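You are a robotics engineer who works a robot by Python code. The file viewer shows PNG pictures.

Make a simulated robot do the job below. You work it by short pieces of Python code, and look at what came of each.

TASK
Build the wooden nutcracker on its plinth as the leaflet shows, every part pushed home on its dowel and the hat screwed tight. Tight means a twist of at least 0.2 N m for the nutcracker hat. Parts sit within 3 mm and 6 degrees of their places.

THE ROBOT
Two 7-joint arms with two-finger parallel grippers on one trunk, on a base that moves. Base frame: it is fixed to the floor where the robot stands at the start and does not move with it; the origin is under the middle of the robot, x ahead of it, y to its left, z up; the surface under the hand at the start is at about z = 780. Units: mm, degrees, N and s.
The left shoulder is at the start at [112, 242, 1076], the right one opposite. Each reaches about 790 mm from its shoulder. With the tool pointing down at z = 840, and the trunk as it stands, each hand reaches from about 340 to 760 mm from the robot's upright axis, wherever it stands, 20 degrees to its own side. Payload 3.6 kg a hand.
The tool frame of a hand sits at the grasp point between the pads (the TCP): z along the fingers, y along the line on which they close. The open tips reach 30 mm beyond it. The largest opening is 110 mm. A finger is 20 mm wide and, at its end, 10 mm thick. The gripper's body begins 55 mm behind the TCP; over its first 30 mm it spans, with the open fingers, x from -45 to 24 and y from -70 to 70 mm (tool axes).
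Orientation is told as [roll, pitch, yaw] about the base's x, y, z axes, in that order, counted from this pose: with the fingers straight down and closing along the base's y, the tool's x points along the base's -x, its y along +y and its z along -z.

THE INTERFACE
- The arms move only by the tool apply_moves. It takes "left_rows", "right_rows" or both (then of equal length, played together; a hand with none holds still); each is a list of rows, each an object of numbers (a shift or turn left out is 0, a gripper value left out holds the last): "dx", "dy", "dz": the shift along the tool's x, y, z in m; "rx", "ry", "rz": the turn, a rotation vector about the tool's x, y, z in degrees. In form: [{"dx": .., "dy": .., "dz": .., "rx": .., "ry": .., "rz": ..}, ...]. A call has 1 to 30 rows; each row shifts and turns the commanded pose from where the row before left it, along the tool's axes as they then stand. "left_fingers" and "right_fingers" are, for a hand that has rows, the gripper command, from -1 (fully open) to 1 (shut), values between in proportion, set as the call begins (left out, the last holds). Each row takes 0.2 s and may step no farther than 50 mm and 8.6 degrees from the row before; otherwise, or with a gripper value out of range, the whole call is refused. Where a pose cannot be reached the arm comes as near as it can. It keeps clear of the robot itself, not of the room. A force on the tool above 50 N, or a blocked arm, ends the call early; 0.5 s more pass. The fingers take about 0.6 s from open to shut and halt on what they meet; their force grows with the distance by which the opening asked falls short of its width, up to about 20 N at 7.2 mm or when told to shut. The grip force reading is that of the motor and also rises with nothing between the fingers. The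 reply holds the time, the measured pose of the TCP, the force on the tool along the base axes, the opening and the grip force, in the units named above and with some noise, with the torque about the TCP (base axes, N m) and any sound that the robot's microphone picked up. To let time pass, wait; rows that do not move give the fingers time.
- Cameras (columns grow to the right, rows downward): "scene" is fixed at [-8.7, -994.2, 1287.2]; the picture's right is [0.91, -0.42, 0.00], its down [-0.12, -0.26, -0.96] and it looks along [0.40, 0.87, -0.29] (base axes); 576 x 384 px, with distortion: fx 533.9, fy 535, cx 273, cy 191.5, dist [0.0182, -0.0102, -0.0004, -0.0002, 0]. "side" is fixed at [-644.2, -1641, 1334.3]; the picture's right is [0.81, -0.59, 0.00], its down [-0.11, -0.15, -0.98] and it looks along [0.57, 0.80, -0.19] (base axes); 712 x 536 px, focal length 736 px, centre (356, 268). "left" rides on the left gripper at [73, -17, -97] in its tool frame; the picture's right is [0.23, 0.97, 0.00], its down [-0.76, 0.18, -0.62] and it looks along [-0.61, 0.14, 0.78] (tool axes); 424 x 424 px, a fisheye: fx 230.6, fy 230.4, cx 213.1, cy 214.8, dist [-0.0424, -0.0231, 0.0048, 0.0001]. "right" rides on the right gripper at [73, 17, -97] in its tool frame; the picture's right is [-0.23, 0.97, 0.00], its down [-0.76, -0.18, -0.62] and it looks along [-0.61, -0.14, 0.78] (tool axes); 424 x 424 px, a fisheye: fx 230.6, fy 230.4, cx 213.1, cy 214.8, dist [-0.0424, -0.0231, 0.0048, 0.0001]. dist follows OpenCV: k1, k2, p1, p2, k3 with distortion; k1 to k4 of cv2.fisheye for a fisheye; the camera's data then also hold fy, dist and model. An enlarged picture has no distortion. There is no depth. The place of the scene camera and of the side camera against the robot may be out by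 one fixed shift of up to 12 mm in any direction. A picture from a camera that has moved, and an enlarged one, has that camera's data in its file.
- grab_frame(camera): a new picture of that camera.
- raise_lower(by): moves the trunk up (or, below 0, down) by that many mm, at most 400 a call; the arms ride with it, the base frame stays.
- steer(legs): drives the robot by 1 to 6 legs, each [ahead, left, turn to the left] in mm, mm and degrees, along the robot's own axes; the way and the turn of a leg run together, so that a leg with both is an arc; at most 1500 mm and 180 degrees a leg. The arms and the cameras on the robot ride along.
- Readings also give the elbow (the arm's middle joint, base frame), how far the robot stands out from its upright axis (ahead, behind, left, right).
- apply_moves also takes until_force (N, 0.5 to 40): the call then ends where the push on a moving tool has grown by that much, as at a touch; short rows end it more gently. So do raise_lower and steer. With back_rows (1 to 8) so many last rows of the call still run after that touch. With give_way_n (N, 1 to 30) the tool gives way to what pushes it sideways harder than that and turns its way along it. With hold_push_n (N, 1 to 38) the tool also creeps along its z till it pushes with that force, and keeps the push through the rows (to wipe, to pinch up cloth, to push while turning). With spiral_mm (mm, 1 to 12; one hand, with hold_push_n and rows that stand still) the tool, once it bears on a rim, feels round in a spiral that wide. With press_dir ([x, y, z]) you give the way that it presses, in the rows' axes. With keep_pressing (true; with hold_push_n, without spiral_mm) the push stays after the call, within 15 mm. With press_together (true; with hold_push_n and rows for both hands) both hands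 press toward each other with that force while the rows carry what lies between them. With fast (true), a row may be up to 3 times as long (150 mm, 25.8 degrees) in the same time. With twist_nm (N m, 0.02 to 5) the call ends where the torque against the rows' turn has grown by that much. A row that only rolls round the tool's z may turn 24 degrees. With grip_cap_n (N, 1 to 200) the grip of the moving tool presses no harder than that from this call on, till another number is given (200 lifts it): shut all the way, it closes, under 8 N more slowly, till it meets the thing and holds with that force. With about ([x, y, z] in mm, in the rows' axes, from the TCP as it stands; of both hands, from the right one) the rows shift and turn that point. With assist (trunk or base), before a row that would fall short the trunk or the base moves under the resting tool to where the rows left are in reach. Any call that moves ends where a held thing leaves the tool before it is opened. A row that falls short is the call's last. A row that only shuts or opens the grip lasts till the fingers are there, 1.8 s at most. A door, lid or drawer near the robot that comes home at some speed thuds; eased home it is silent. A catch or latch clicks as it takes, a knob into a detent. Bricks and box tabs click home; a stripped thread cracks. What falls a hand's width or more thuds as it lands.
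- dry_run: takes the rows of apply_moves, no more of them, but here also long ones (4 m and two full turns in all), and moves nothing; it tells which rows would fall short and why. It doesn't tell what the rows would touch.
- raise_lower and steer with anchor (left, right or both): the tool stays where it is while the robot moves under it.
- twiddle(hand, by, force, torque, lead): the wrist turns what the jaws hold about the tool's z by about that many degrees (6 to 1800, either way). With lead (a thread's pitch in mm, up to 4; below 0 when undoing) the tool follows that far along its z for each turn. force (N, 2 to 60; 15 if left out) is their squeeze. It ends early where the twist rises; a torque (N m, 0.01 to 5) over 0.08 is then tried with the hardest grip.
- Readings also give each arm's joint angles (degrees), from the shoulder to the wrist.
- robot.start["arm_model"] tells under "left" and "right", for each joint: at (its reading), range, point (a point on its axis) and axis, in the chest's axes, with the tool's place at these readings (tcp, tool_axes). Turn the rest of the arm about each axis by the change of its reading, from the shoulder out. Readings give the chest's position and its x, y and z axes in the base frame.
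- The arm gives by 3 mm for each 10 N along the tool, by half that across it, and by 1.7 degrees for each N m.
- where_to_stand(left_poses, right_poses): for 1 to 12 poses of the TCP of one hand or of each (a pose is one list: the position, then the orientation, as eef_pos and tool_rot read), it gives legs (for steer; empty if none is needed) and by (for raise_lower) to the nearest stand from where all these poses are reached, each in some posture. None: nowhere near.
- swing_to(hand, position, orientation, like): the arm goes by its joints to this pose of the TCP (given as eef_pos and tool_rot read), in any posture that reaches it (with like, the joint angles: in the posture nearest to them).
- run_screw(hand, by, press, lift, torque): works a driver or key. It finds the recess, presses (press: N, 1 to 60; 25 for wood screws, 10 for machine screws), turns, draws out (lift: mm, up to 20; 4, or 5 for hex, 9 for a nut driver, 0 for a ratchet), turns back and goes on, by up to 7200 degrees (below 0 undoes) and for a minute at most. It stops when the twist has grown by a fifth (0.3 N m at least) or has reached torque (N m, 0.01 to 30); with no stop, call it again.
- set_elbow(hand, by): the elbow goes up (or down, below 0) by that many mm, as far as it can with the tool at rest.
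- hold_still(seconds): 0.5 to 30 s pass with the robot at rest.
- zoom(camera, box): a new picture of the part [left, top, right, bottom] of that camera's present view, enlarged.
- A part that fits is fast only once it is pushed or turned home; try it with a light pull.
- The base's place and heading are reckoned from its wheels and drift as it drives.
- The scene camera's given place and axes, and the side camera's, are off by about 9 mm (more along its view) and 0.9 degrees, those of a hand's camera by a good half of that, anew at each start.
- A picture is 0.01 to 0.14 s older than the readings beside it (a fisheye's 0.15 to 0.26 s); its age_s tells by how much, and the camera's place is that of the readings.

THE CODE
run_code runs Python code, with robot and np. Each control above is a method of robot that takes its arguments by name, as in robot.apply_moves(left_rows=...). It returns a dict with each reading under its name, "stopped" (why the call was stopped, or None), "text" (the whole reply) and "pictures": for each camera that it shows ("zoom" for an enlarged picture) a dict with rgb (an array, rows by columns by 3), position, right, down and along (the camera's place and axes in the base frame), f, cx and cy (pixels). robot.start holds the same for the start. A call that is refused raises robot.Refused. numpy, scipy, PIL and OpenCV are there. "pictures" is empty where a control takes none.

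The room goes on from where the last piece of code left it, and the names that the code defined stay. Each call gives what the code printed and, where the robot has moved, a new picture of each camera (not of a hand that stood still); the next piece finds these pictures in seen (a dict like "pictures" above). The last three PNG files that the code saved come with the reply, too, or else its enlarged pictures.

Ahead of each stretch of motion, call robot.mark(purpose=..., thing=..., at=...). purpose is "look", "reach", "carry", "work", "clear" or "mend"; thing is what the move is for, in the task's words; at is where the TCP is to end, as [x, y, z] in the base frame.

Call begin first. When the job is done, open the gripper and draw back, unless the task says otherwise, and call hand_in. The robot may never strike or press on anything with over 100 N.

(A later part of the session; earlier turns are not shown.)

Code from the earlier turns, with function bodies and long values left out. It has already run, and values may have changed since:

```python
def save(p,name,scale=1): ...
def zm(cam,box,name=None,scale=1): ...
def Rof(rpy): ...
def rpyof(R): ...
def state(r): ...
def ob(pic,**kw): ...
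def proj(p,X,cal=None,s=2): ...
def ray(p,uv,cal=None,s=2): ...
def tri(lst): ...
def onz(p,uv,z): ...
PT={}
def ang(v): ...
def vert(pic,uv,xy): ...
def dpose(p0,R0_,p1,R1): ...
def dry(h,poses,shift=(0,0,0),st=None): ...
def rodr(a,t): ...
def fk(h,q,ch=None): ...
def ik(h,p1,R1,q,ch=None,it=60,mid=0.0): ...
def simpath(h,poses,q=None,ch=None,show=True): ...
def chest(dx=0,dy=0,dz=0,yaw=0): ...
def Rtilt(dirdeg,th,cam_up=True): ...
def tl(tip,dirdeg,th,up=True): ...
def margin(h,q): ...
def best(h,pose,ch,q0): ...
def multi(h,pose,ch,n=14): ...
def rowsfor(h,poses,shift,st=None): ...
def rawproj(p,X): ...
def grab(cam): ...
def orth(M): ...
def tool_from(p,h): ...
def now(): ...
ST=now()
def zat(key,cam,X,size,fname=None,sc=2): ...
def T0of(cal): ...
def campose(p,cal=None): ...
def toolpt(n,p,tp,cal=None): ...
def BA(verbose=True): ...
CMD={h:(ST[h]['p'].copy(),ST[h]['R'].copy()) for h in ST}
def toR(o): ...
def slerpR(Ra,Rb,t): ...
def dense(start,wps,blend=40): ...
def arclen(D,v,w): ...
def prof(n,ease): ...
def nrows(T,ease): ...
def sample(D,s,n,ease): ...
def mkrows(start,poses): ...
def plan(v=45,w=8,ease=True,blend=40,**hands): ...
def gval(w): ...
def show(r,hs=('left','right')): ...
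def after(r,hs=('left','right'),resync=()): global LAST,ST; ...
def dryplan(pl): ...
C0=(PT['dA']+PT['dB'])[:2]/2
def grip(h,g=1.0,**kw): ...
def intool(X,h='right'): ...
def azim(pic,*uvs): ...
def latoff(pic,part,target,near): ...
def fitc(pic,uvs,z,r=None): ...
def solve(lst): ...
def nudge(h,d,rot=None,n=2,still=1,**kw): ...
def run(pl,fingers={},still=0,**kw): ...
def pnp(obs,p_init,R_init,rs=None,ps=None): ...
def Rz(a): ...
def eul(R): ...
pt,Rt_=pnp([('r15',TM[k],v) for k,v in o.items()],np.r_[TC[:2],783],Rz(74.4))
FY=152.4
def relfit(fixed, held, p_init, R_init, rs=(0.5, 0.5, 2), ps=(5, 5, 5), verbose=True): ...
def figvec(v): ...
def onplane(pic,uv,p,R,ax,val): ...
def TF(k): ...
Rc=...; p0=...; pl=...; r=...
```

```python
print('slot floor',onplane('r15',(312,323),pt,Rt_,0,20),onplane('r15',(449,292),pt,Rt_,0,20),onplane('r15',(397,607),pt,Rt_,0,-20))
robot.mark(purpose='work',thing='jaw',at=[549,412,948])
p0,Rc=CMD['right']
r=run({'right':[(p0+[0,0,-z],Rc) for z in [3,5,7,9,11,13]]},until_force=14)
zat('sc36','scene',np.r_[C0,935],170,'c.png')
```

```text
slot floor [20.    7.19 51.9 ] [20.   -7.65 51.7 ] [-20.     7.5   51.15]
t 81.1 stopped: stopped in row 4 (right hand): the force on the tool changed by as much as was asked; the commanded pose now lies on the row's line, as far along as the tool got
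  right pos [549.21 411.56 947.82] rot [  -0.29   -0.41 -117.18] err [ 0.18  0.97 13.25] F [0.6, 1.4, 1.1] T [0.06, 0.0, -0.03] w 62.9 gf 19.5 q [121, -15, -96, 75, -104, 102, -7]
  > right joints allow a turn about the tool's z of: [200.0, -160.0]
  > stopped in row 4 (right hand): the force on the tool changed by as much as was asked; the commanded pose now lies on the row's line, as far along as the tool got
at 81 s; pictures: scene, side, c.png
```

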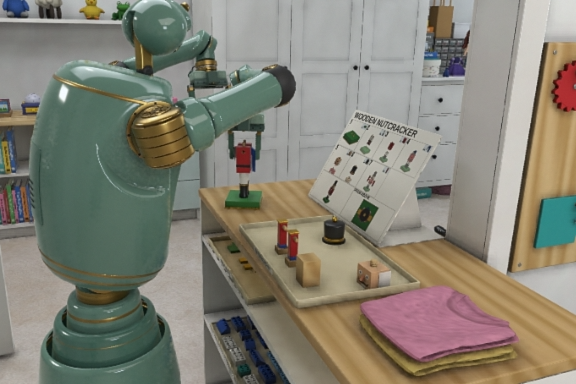

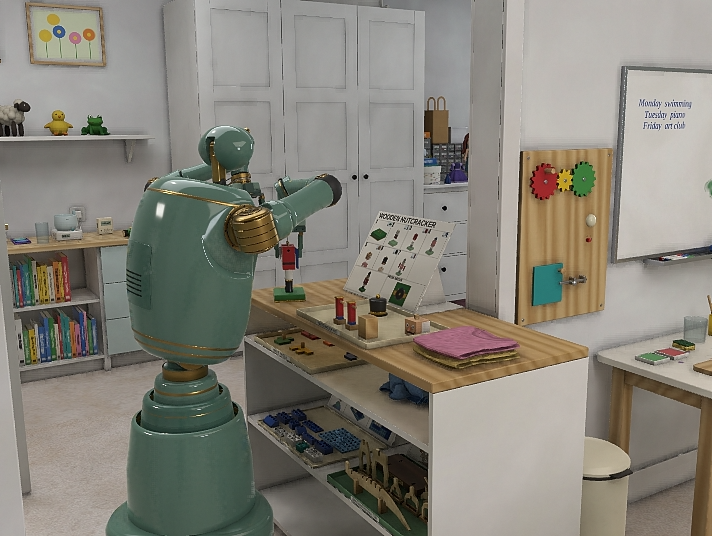

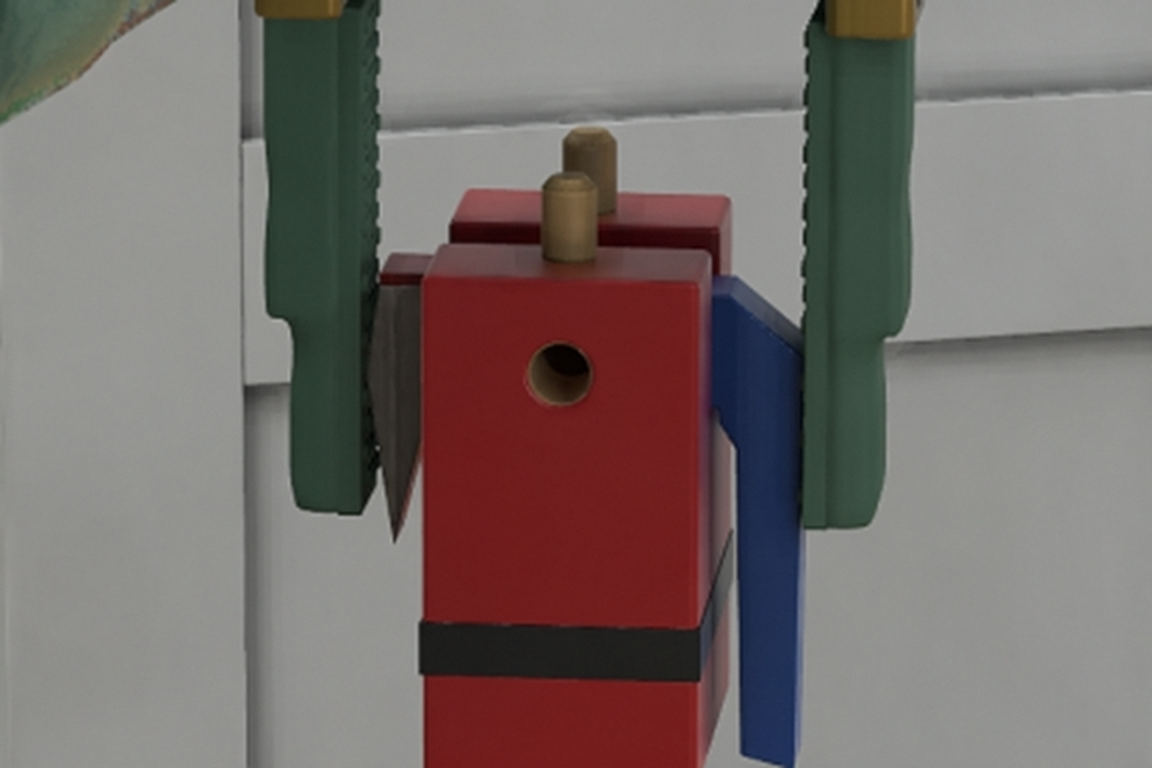

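```python
hd=ang((PT['hFL']+PT['hFR']-PT['hBL']-PT['hBR'])); print(hd,ang(PT['hFL']-PT['hFR'])+90,[ (n,PT[n]) for n in('hFL','hFR','hBL','hBR','H')])
robot.mark(purpose='clear',thing='jaw',at=[549,412,1020])
r=grip('right',gval(78))
p0,Rc=CMD['right']; HC=PT['H'][:2]; Rh_=Rof([0,0,-181.3])
pl=plan(right=[(p0+[0,0,85],Rc,18),(np.r_[p0[:2]+[10,-110],1025],slerpR(Rc,Rh_,0.2),60),(np.r_[HC,925],Rh_,40),(np.r_[HC,868],Rh_)])
t=dryplan(pl); print(len(pl['right']),t)
if t.startswith('every'):
    robot.mark(purpose='reach',thing='head',at=[HC[0],HC[1],836])
    r=run(pl,still=1)
    zat('r37','right',np.r_[HC,815],100,'a.png'); zat('sc37','scene',np.r_[HC,830],190,'b.png'); zat('l37','left',np.r_[C0,935],120,'c.png')
```

```text
178.49577921048862 178.65992265422784 [('hFL', array([ 573.56, -155.51,  826.52])), ('hFR', array([ 572.41, -204.75,  826.38])), ('hBL', array([ 617.84, -156.67,  824.  ])), ('hBR', array([ 615.47, -205.88,  826.22])), ('H', array([ 594.41, -180.69,  838.88]))]
t 81.7 stopped: None
  right pos [549.91 410.81 948.12] rot [  -0.3    -0.49 -117.  ] err [0.89 0.21 0.86] F [0.3, -0.2, -0.4] T [0.0, -0.01, 0.03] w 77.6 gf 0.1 q [121, -15, -96, 75, -104, 102, -7]
  > right joints allow a turn about the tool's z of: [200.0, -160.0]
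18 every row is in reach
t 85.9 stopped: None
  right pos [ 591.3  -178.23  865.67] rot [  0.03  -0.29 178.74] err [-3.11  2.46 -2.33] F [-0.7, 0.0, 0.9] T [0.0, 0.02, -0.02] w 77.6 gf 0.0 q [119, 77, -111, 104, -119, 100, -3]
  > right joints allow a turn about the tool's z of: [170.0, -170.0]
at 86 s; pictures: scene, right, side, a.png, b.png, c.png
```

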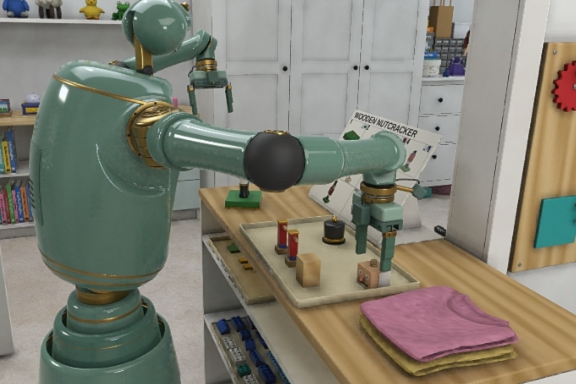

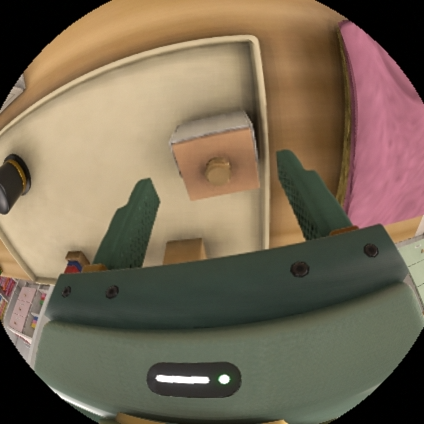

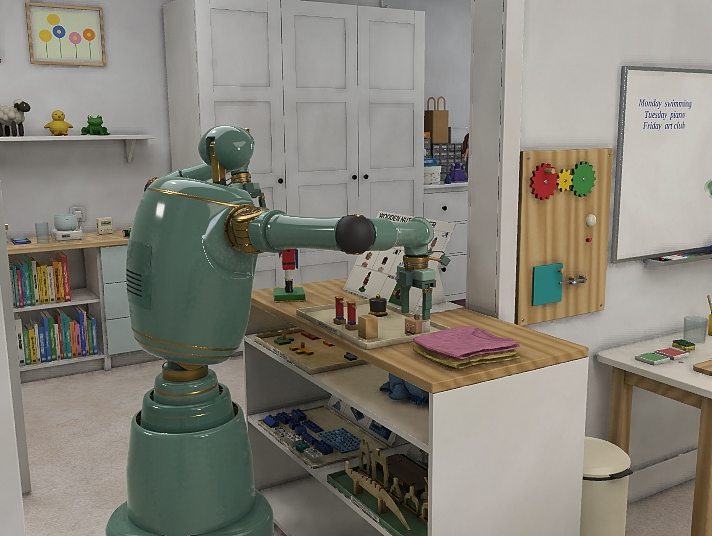

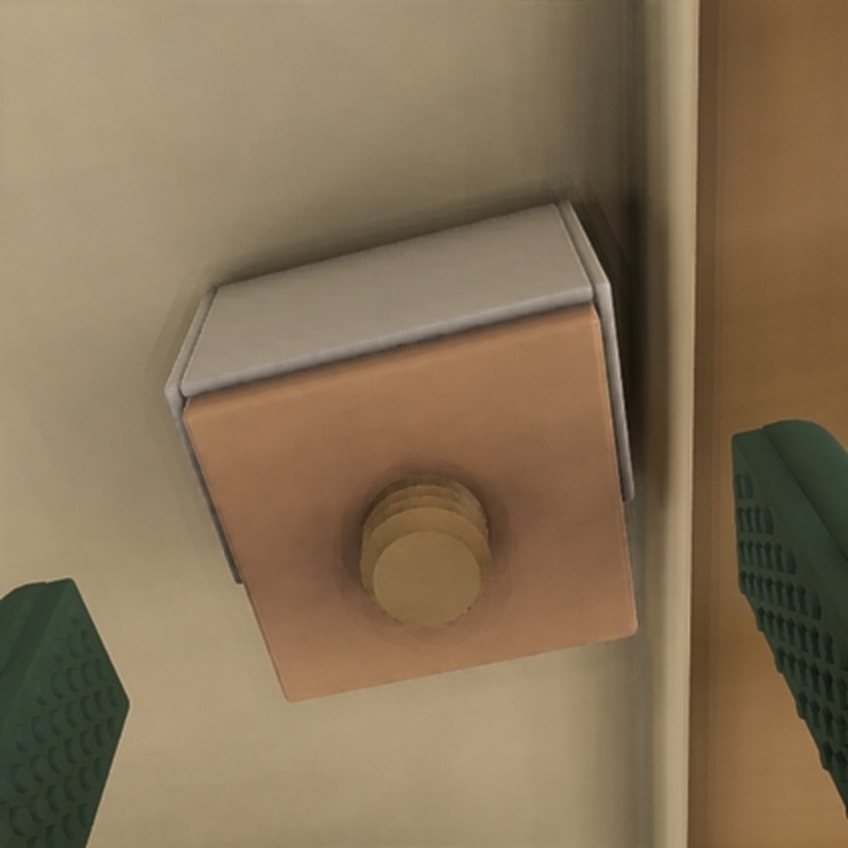

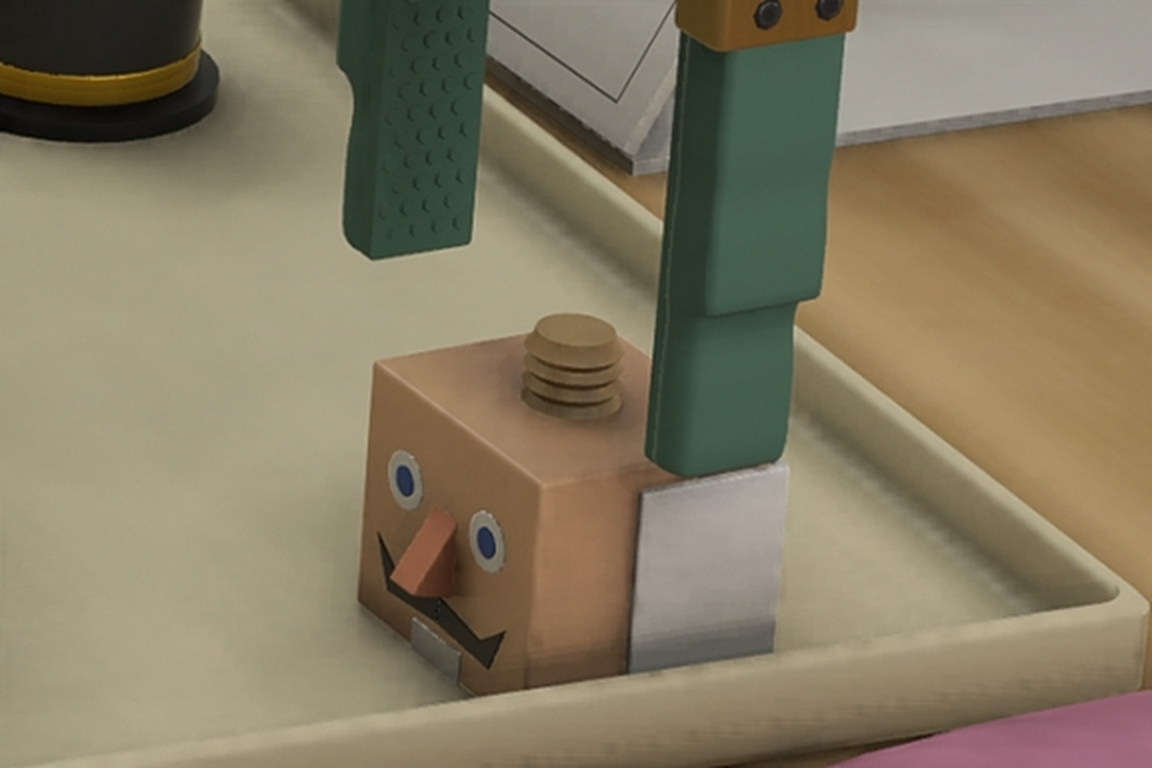

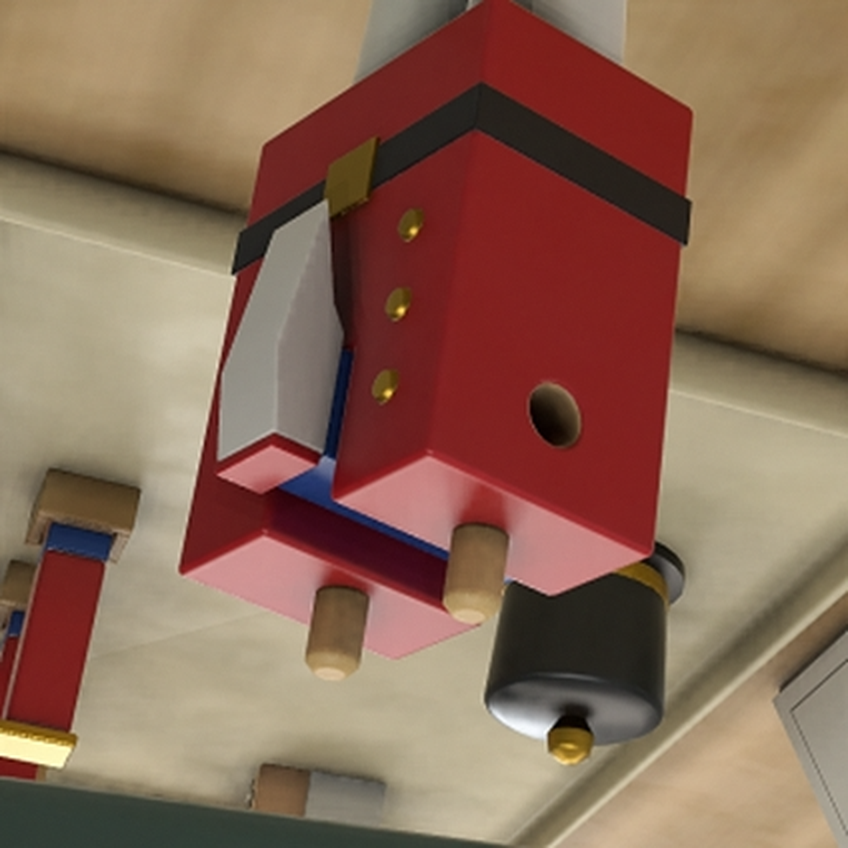

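```python
HM=dict(FL=(21.7,24.7,43.2),FR=(21.7,-24.7,43.2),BL=(-21.7,24.7,43.2),BR=(-21.7,-24.7,43.2),T=(0,0,55.6),bFL=(21.7,24.7,.2),bFR=(21.7,-24.7,.2),bBL=(-21.7,24.7,.2),bBR=(-21.7,-24.7,.2))
ph,Rh=pnp([('r37',HM[k],v) for k,v in dict(BL=(597,307),BR=(184,408),FL=(638,632),FR=(288,702),T=(427,579)).items()],np.r_[HC,783.3],Rz(178.6),rs=(0.2,0.2,2),ps=(5,5,1.2))
print(ph,eul(Rh),'in tool',intool(ph))
d=ph[:2]-ST['right']['p'][:2]; print(d)
p0,Rc=CMD['right']
r=run(plan(v=15,right=[(np.r_[p0[:2]+d*0.8,838],Rc)]))
r=grip('right')
zat('r38','right',np.r_[HC,812],85,'a.png'); zat('sc38','scene',np.r_[HC,820],150,'b.png')
```

```text
pnp res [ 0.4  1.2 -0.8  0.7  0.1 -0.3  0.  -0.4  0.3 -1.4]
[ 593.45 -181.32  784.42] [  0.01  -0.03 178.87] in tool [ 2.62  3.01 81.23]
[ 2.14 -3.1 ]
t 86.9 stopped: None
  right pos [ 594.82 -182.37  837.75] rot [ -0.14  -0.4  178.77] err [-1.31  0.79 -0.25] F [0.3, -0.8, 0.6] T [0.0, 0.0, 0.0] w 77.6 gf 0.1 q [115, 76, -111, 103, -118, 94, -1]
  > right joints allow a turn about the tool's z of: [170.0, -170.0]
t 88.1 stopped: None
  right pos [ 595.   -182.48  837.1 ] rot [  0.05  -0.17 178.75] err [-1.13  0.68 -0.9 ] F [0.1, -0.4, 0.5] T [0.01, -0.03, -0.02] w 53.5 gf 20.3 q [115, 76, -111, 103, -118, 94, -1]
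  > right joints allow a turn about the tool's z of: [170.0, -170.0]
at 88 s; pictures: scene, right, side, a.png, b.png
```

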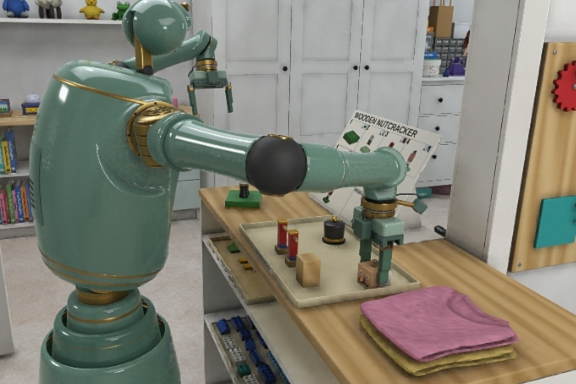

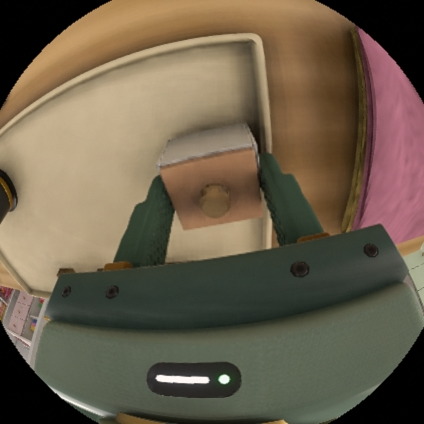

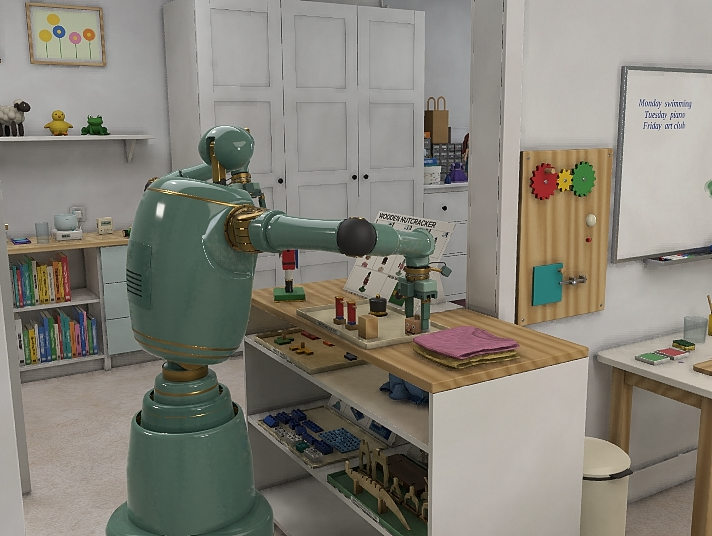

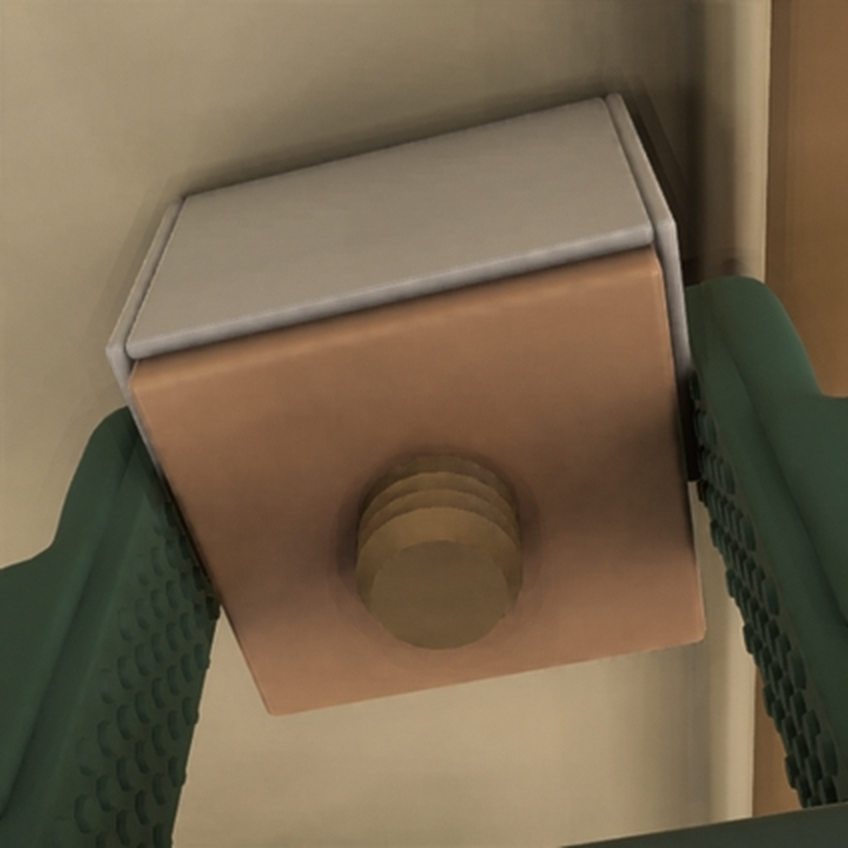

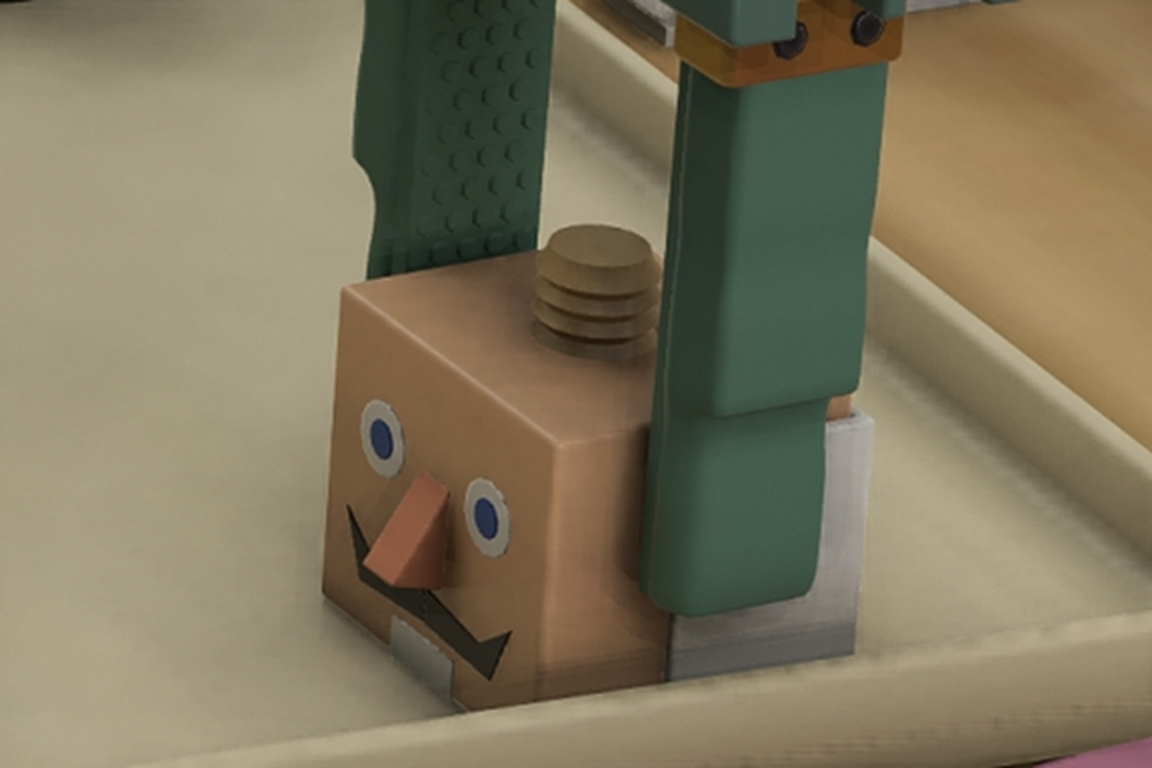

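```python
ph2,Rh2=pnp([('r38',HM[k],v) for k,v in dict(BL=(660,256),BR=(130,378),FL=(706,638),FR=(270,716),T=(442,595)).items()],ph,Rh,rs=(0.2,0.2,2),ps=(5,5,1.2))
inh_p=intool(ph2); inh_R=ST['right']['R'].T@Rh2; print(ph2,eul(Rh2),inh_p)
Crep=np.array([549.3,412.8])
Rp=Rz(FY)@inh_R.T; tcp=np.r_[Crep,972.5]-Rp@inh_p; print(tcp,rpyof(Rp))
p0,Rc=CMD['right']
pl=plan(right=[(p0+[0,0,100],Rc,50),(np.r_[tcp[:2]+[8,-110],1060],slerpR(Rc,Rp,0.85),50),(tcp+[0,0,34],Rp,20),(tcp+[0,0,9],Rp)])
pl['right']+=[(tcp+[0,0,z],Rp) for z in(5,2,0)]
t=dryplan(pl); print(len(pl['right']),t)
if t.startswith('every'):
    robot.mark(purpose='carry',thing='head',at=[tcp[0],tcp[1],tcp[2]-15])
    r=run(pl,still=1)
    zat('r39','right',np.r_[C0,968],105,'a.png'); zat('l39','left',np.r_[C0,960],120,'b.png'); zat('sc39','scene',np.r_[C0,970],170,'c.png')
```

```text
pnp res [ 0.3  1.3 -0.9  0.1  0.6 -0.2  0.3 -0.1 -0.2 -1.2]
[ 595.62 -182.72  784.57] [ -0.02  -0.05 178.72] [ 0.78  0.18 52.53]
[ 548.82  413.33 1025.04] [  0.07  -0.12 152.43]
21 every row is in reach
t 92.5 stopped: None
  right pos [ 550.11  413.96 1024.55] rot [  0.01  -0.28 152.49] err [ 1.29  0.63 -0.48] F [-0.6, 0.5, -0.3] T [0.02, -0.01, -0.02] w 53.5 gf 19.9 q [126, -16, -88, 69, -107, 114, 75]
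  > right joints allow a turn about the tool's z of: [100.0, -240.0]
at 93 s; pictures: scene, right, side, a.png, b.png, c.png
```

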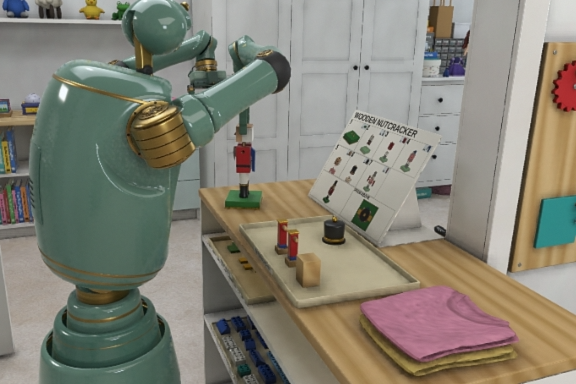

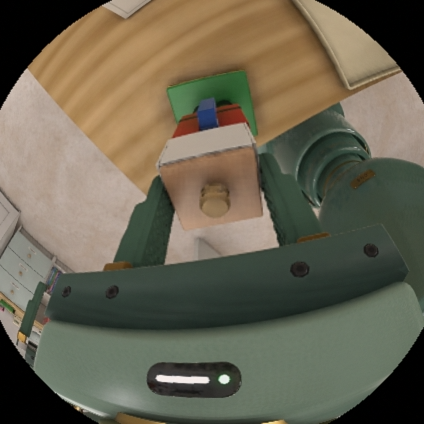

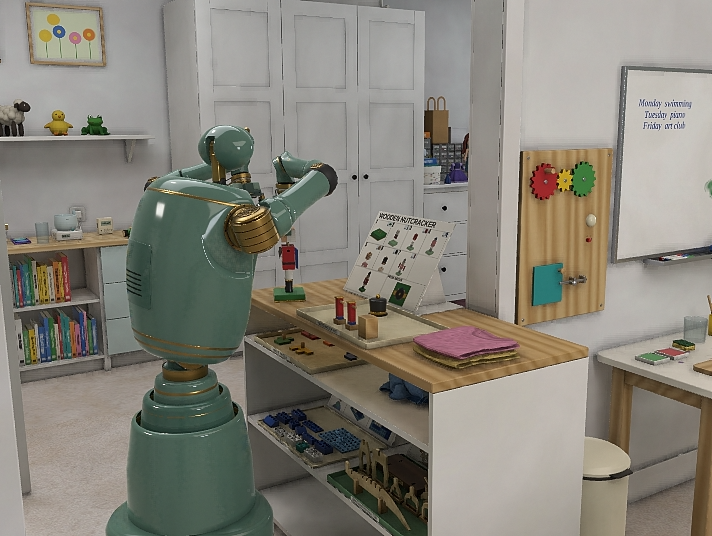

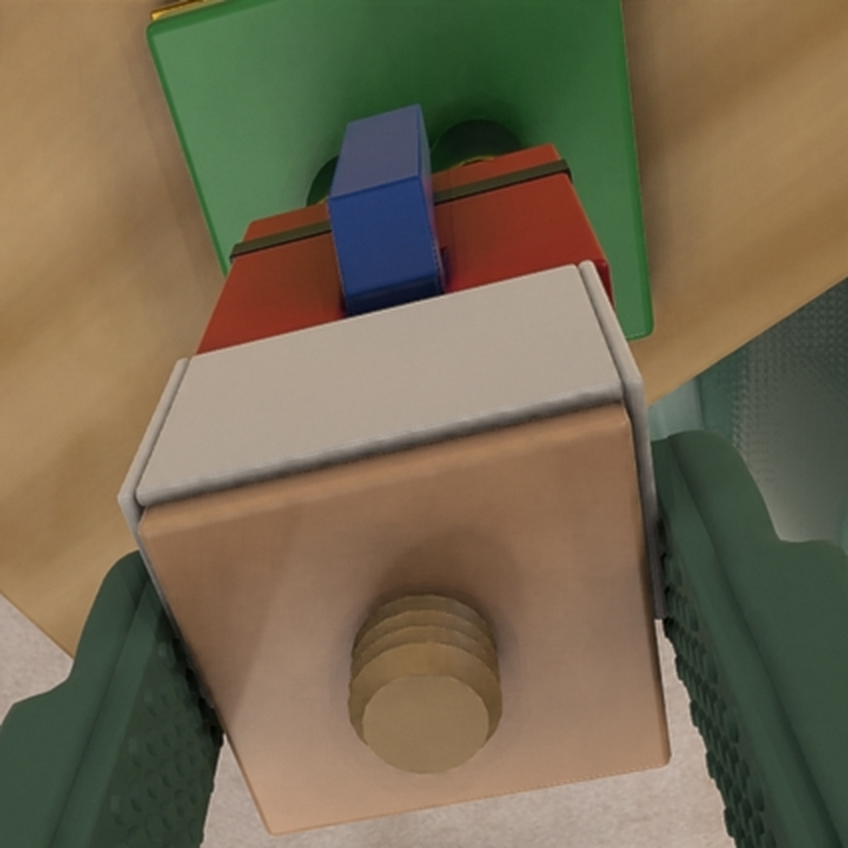

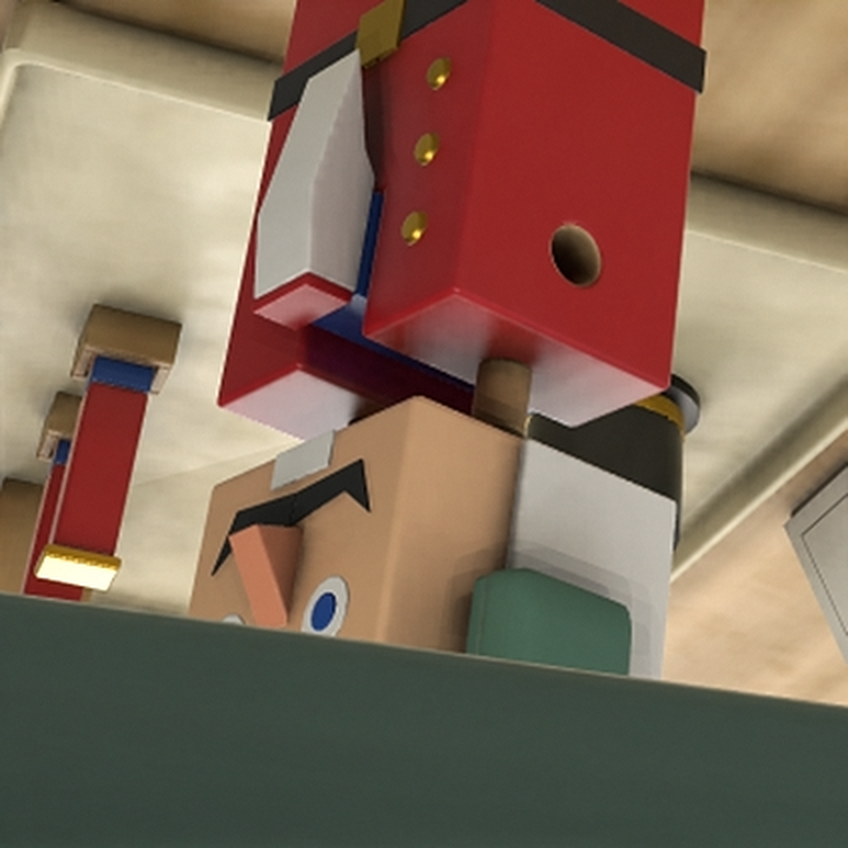

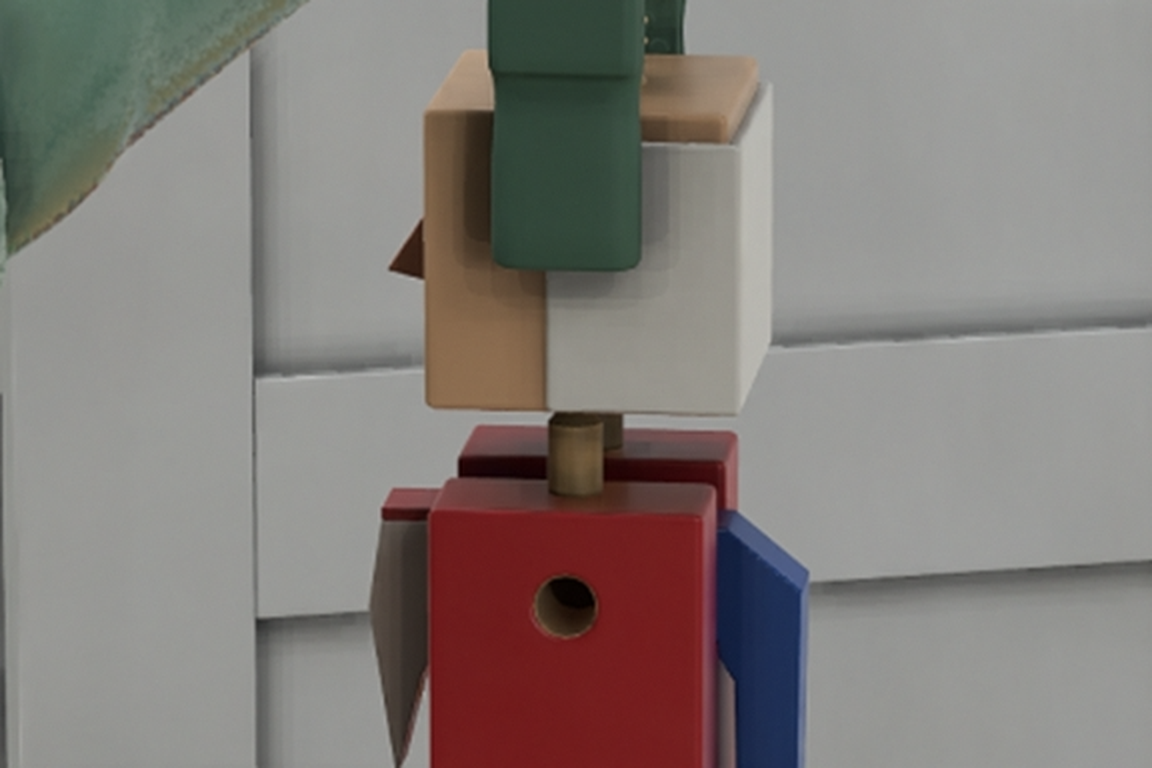

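```python
fixed=[('r39',TF(k),v) for k,v in dict(bBL=(554,145),bBR=(249,221),BL=(607,263)).items()]
fixed+=[('l39',TF(k),v) for k,v in dict(FR=(456,289),BR=(670,386),FL=(219,404)).items()]
fixed+=[('sc39',TF(k),v) for k,v in dict(FL=(429,512),BL=(703,516),FR=(476,426),BR=(739,432)).items()]
held=[('r39',HM[k],v) for k,v in dict(BL=(627,409),BR=(140,523),FL=(671,763),FR=(269,834),T=(426,724)).items()]
held+=[('l39',HM[k],v) for k,v in dict(bFR=(418,396),bFL=(214,486)).items()]
held+=[('sc39',HM[k],v) for k,v in dict(bFL=(426,407),FL=(425,111),BL=(724,117),FR=(465,50),BR=(757,56)).items()]
pr_,Rr_=relfit(fixed,held,np.array([0,0,166.]),np.eye(3),rs=(0.5,0.5,2))
```

```text
res [-0.5 -0.3  0.   0.9 -0.2 -1.   1.  -0.3  0.9  0.9 -1.4  0.8  0.2 -0.1 -1.4  1.2  0.1  0.2 -0.7  0.   1.2  2.8 -1.4 -0.   0.3 -0.4 -0.   0.2  0.4 -2.2 -0.6
 -0.7  0.  -0.9  0.8 -1.2 -0.2 -0.1  1.5  0.2 -0.4 -0.2 -0.1 -0. ]
pos (front,left,up) [ -1.23  -0.17 165.45] +- [0.16 0.23 0.13] rot [-0.21 -0.07 -0.01] +- [0.19 0.19 0.15]
   left [ 0.09  4.09 -0.46  0.02 -0.06 -0.08]
   right [ 0.12  0.2  -1.1   0.09 -0.09  0.01]
   scene [-0.93  0.28 -0.42  0.09  0.18  0.05]
at 93 s; pictures: none, as the robot has not moved
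```

```python
robot.mark(purpose='work',thing='head',at=[549,414,1010])
p0,Rc=CMD['right']; corr=figvec([0.7,0.1,0])
pl={'right':[(p0+corr+[0,0,-z],Rc) for z in np.r_[1.0,np.arange(2.5,29,2.0)]]}
r=run(pl,until_force=16)
zat('r40','right',np.r_[C0,968],105,'a.png'); zat('l40','left',np.r_[C0,960],120,'b.png'); zat('sc40','scene',np.r_[C0,970],170,'c.png')
```

```text
t 95.6 stopped: stopped in row 13 (right hand): the force on the tool changed by as much as was asked; the commanded pose now lies on the row's line, as far along as the tool got
  right pos [ 547.53  414.27 1009.89] rot [ -0.08  -0.29 152.43] err [-0.62  0.71 13.36] F [-0.2, -0.5, 2.0] T [0.0, -0.02, -0.03] w 53.5 gf 21.0 q [125, -15, -89, 71, -107, 113, 77]
  > right joints allow a turn about the tool's z of: [100.0, -250.0]
  > stopped in row 13 (right hand): the force on the tool changed by as much as was asked; the commanded pose now lies on the row's line, as far along as the tool got
at 96 s; pictures: scene, right, side, a.png, b.png, c.png
```

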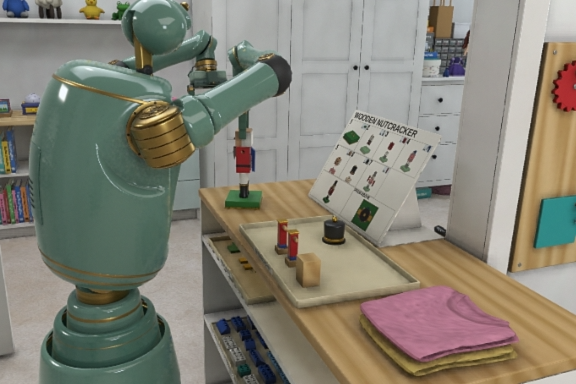

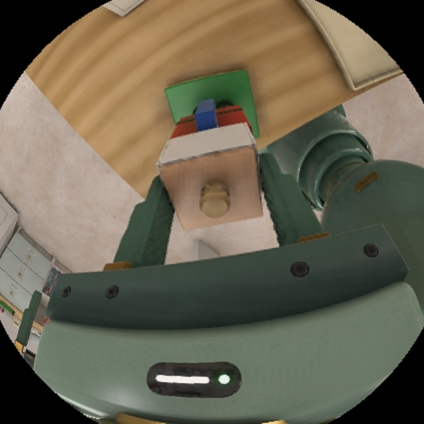

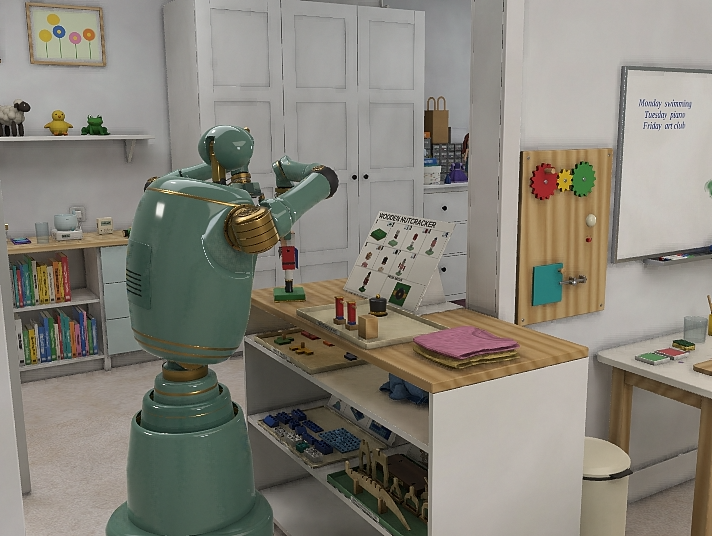

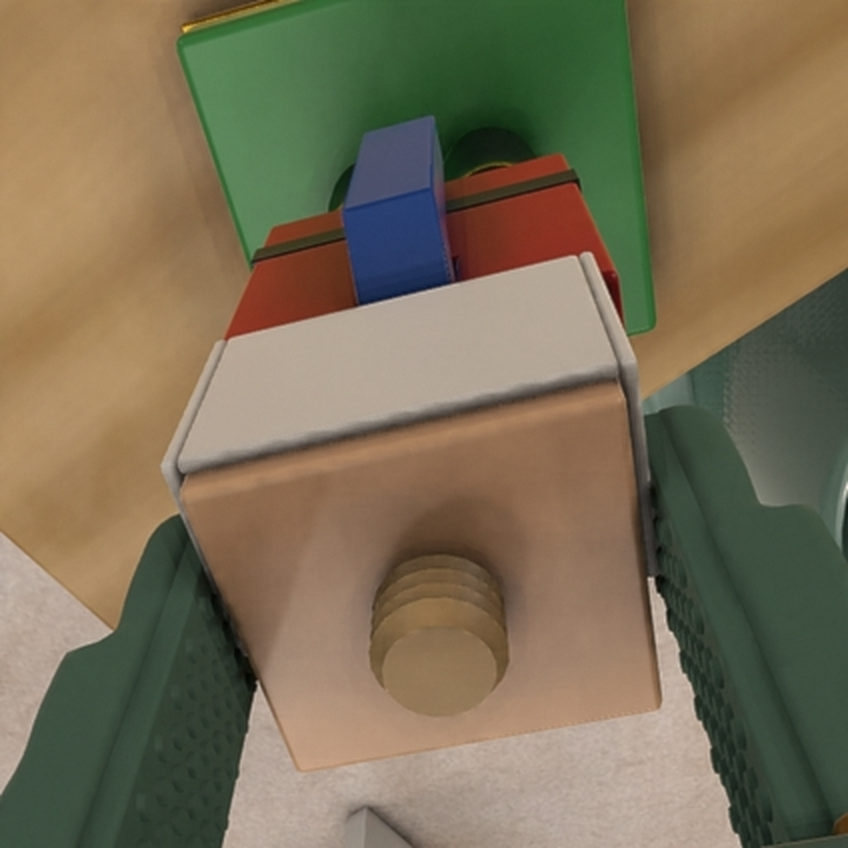

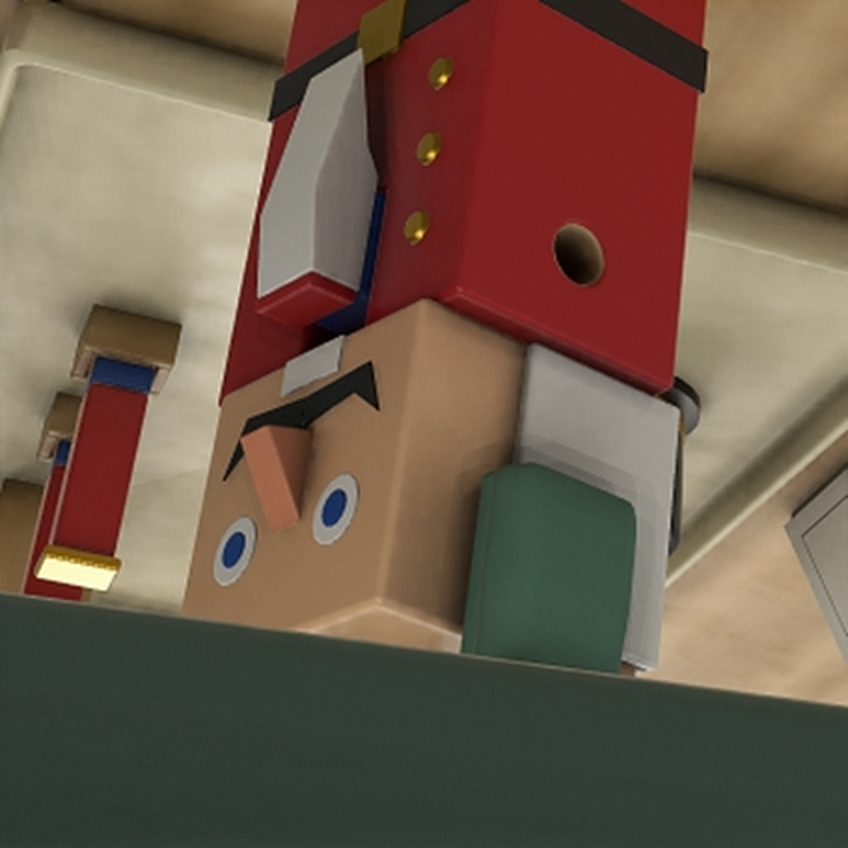

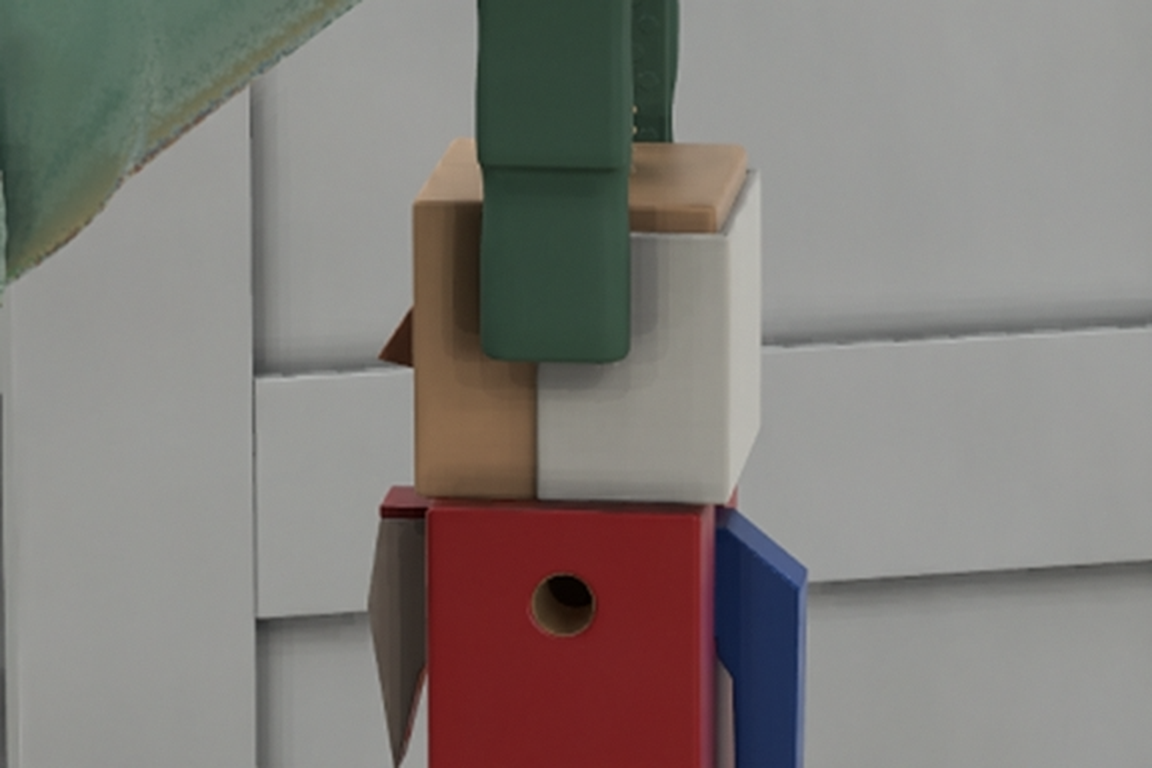

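```python
robot.mark(purpose='work',thing='head',at=[548,414,1030])
r=grip('right',gval(62))
p0,Rc=CMD['right']
r=run(plan(v=15,right=[(p0+[0,0,25],Rc)]))
r=grip('right',gval(28))
p0,Rc=CMD['right']
pl={'right':[(p0+[0,0,-z],Rc) for z in np.arange(2.5,29,2.0)]}
r=run(pl,until_force=33)
zat('r41','right',np.r_[C0,990],105,'a.png'); zat('sc41','scene',np.r_[C0,970],170,'c.png')
```

```text
t 96.1 stopped: None
  right pos [ 546.66  413.13 1009.74] rot [ -0.06  -0.18 152.44] err [-1.49 -0.43 -0.1 ] F [0.0, -0.3, 0.5] T [-0.03, -0.02, -0.02] w 62.2 gf 0.1 q [125, -15, -89, 71, -107, 113, 77]
  > right joints allow a turn about the tool's z of: [100.0, -250.0]
t 96.9 stopped: None
  right pos [ 548.7   412.85 1037.36] rot [  0.02  -0.28 152.5 ] err [ 0.54 -0.71  2.51] F [0.2, 0.6, 0.5] T [0.0, 0.0, -0.01] w 62.2 gf 0.0 q [128, -16, -88, 68, -106, 116, 74]
  > right joints allow a turn about the tool's z of: [100.0, -240.0]
t 97.5 stopped: None
  right pos [ 548.81  413.03 1037.4 ] rot [  0.06  -0.33 152.49] err [ 0.65 -0.54  2.55] F [-0.9, 0.1, -0.1] T [-0.01, 0.02, -0.02] w 28.4 gf 0.1 q [128, -16, -88, 68, -106, 116, 74]
  > right joints allow a turn about the tool's z of: [100.0, -240.0]
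t 100.0 stopped: stopped in row 10 (right hand): the force on the tool changed by as much as was asked; the commanded pose now lies on the row's line, as far along as the tool got
  right pos [ 547.8   415.74 1031.93] rot [ -0.14  -0.22 152.4 ] err [-0.35  2.18 25.58] F [1.2, 1.0, 4.0] T [0.06, -0.1, -0.02] w 28.8 gf 0.3 q [128, -16, -88, 68, -106, 115, 75]
  > right joints allow a turn about the tool's z of: [100.0, -240.0]
  > stopped in row 10 (right hand): the force on the tool changed by as much as was asked; the commanded pose now lies on the row's line, as far along as the tool got
at 100 s; pictures: scene, right, side, a.png, c.png
```

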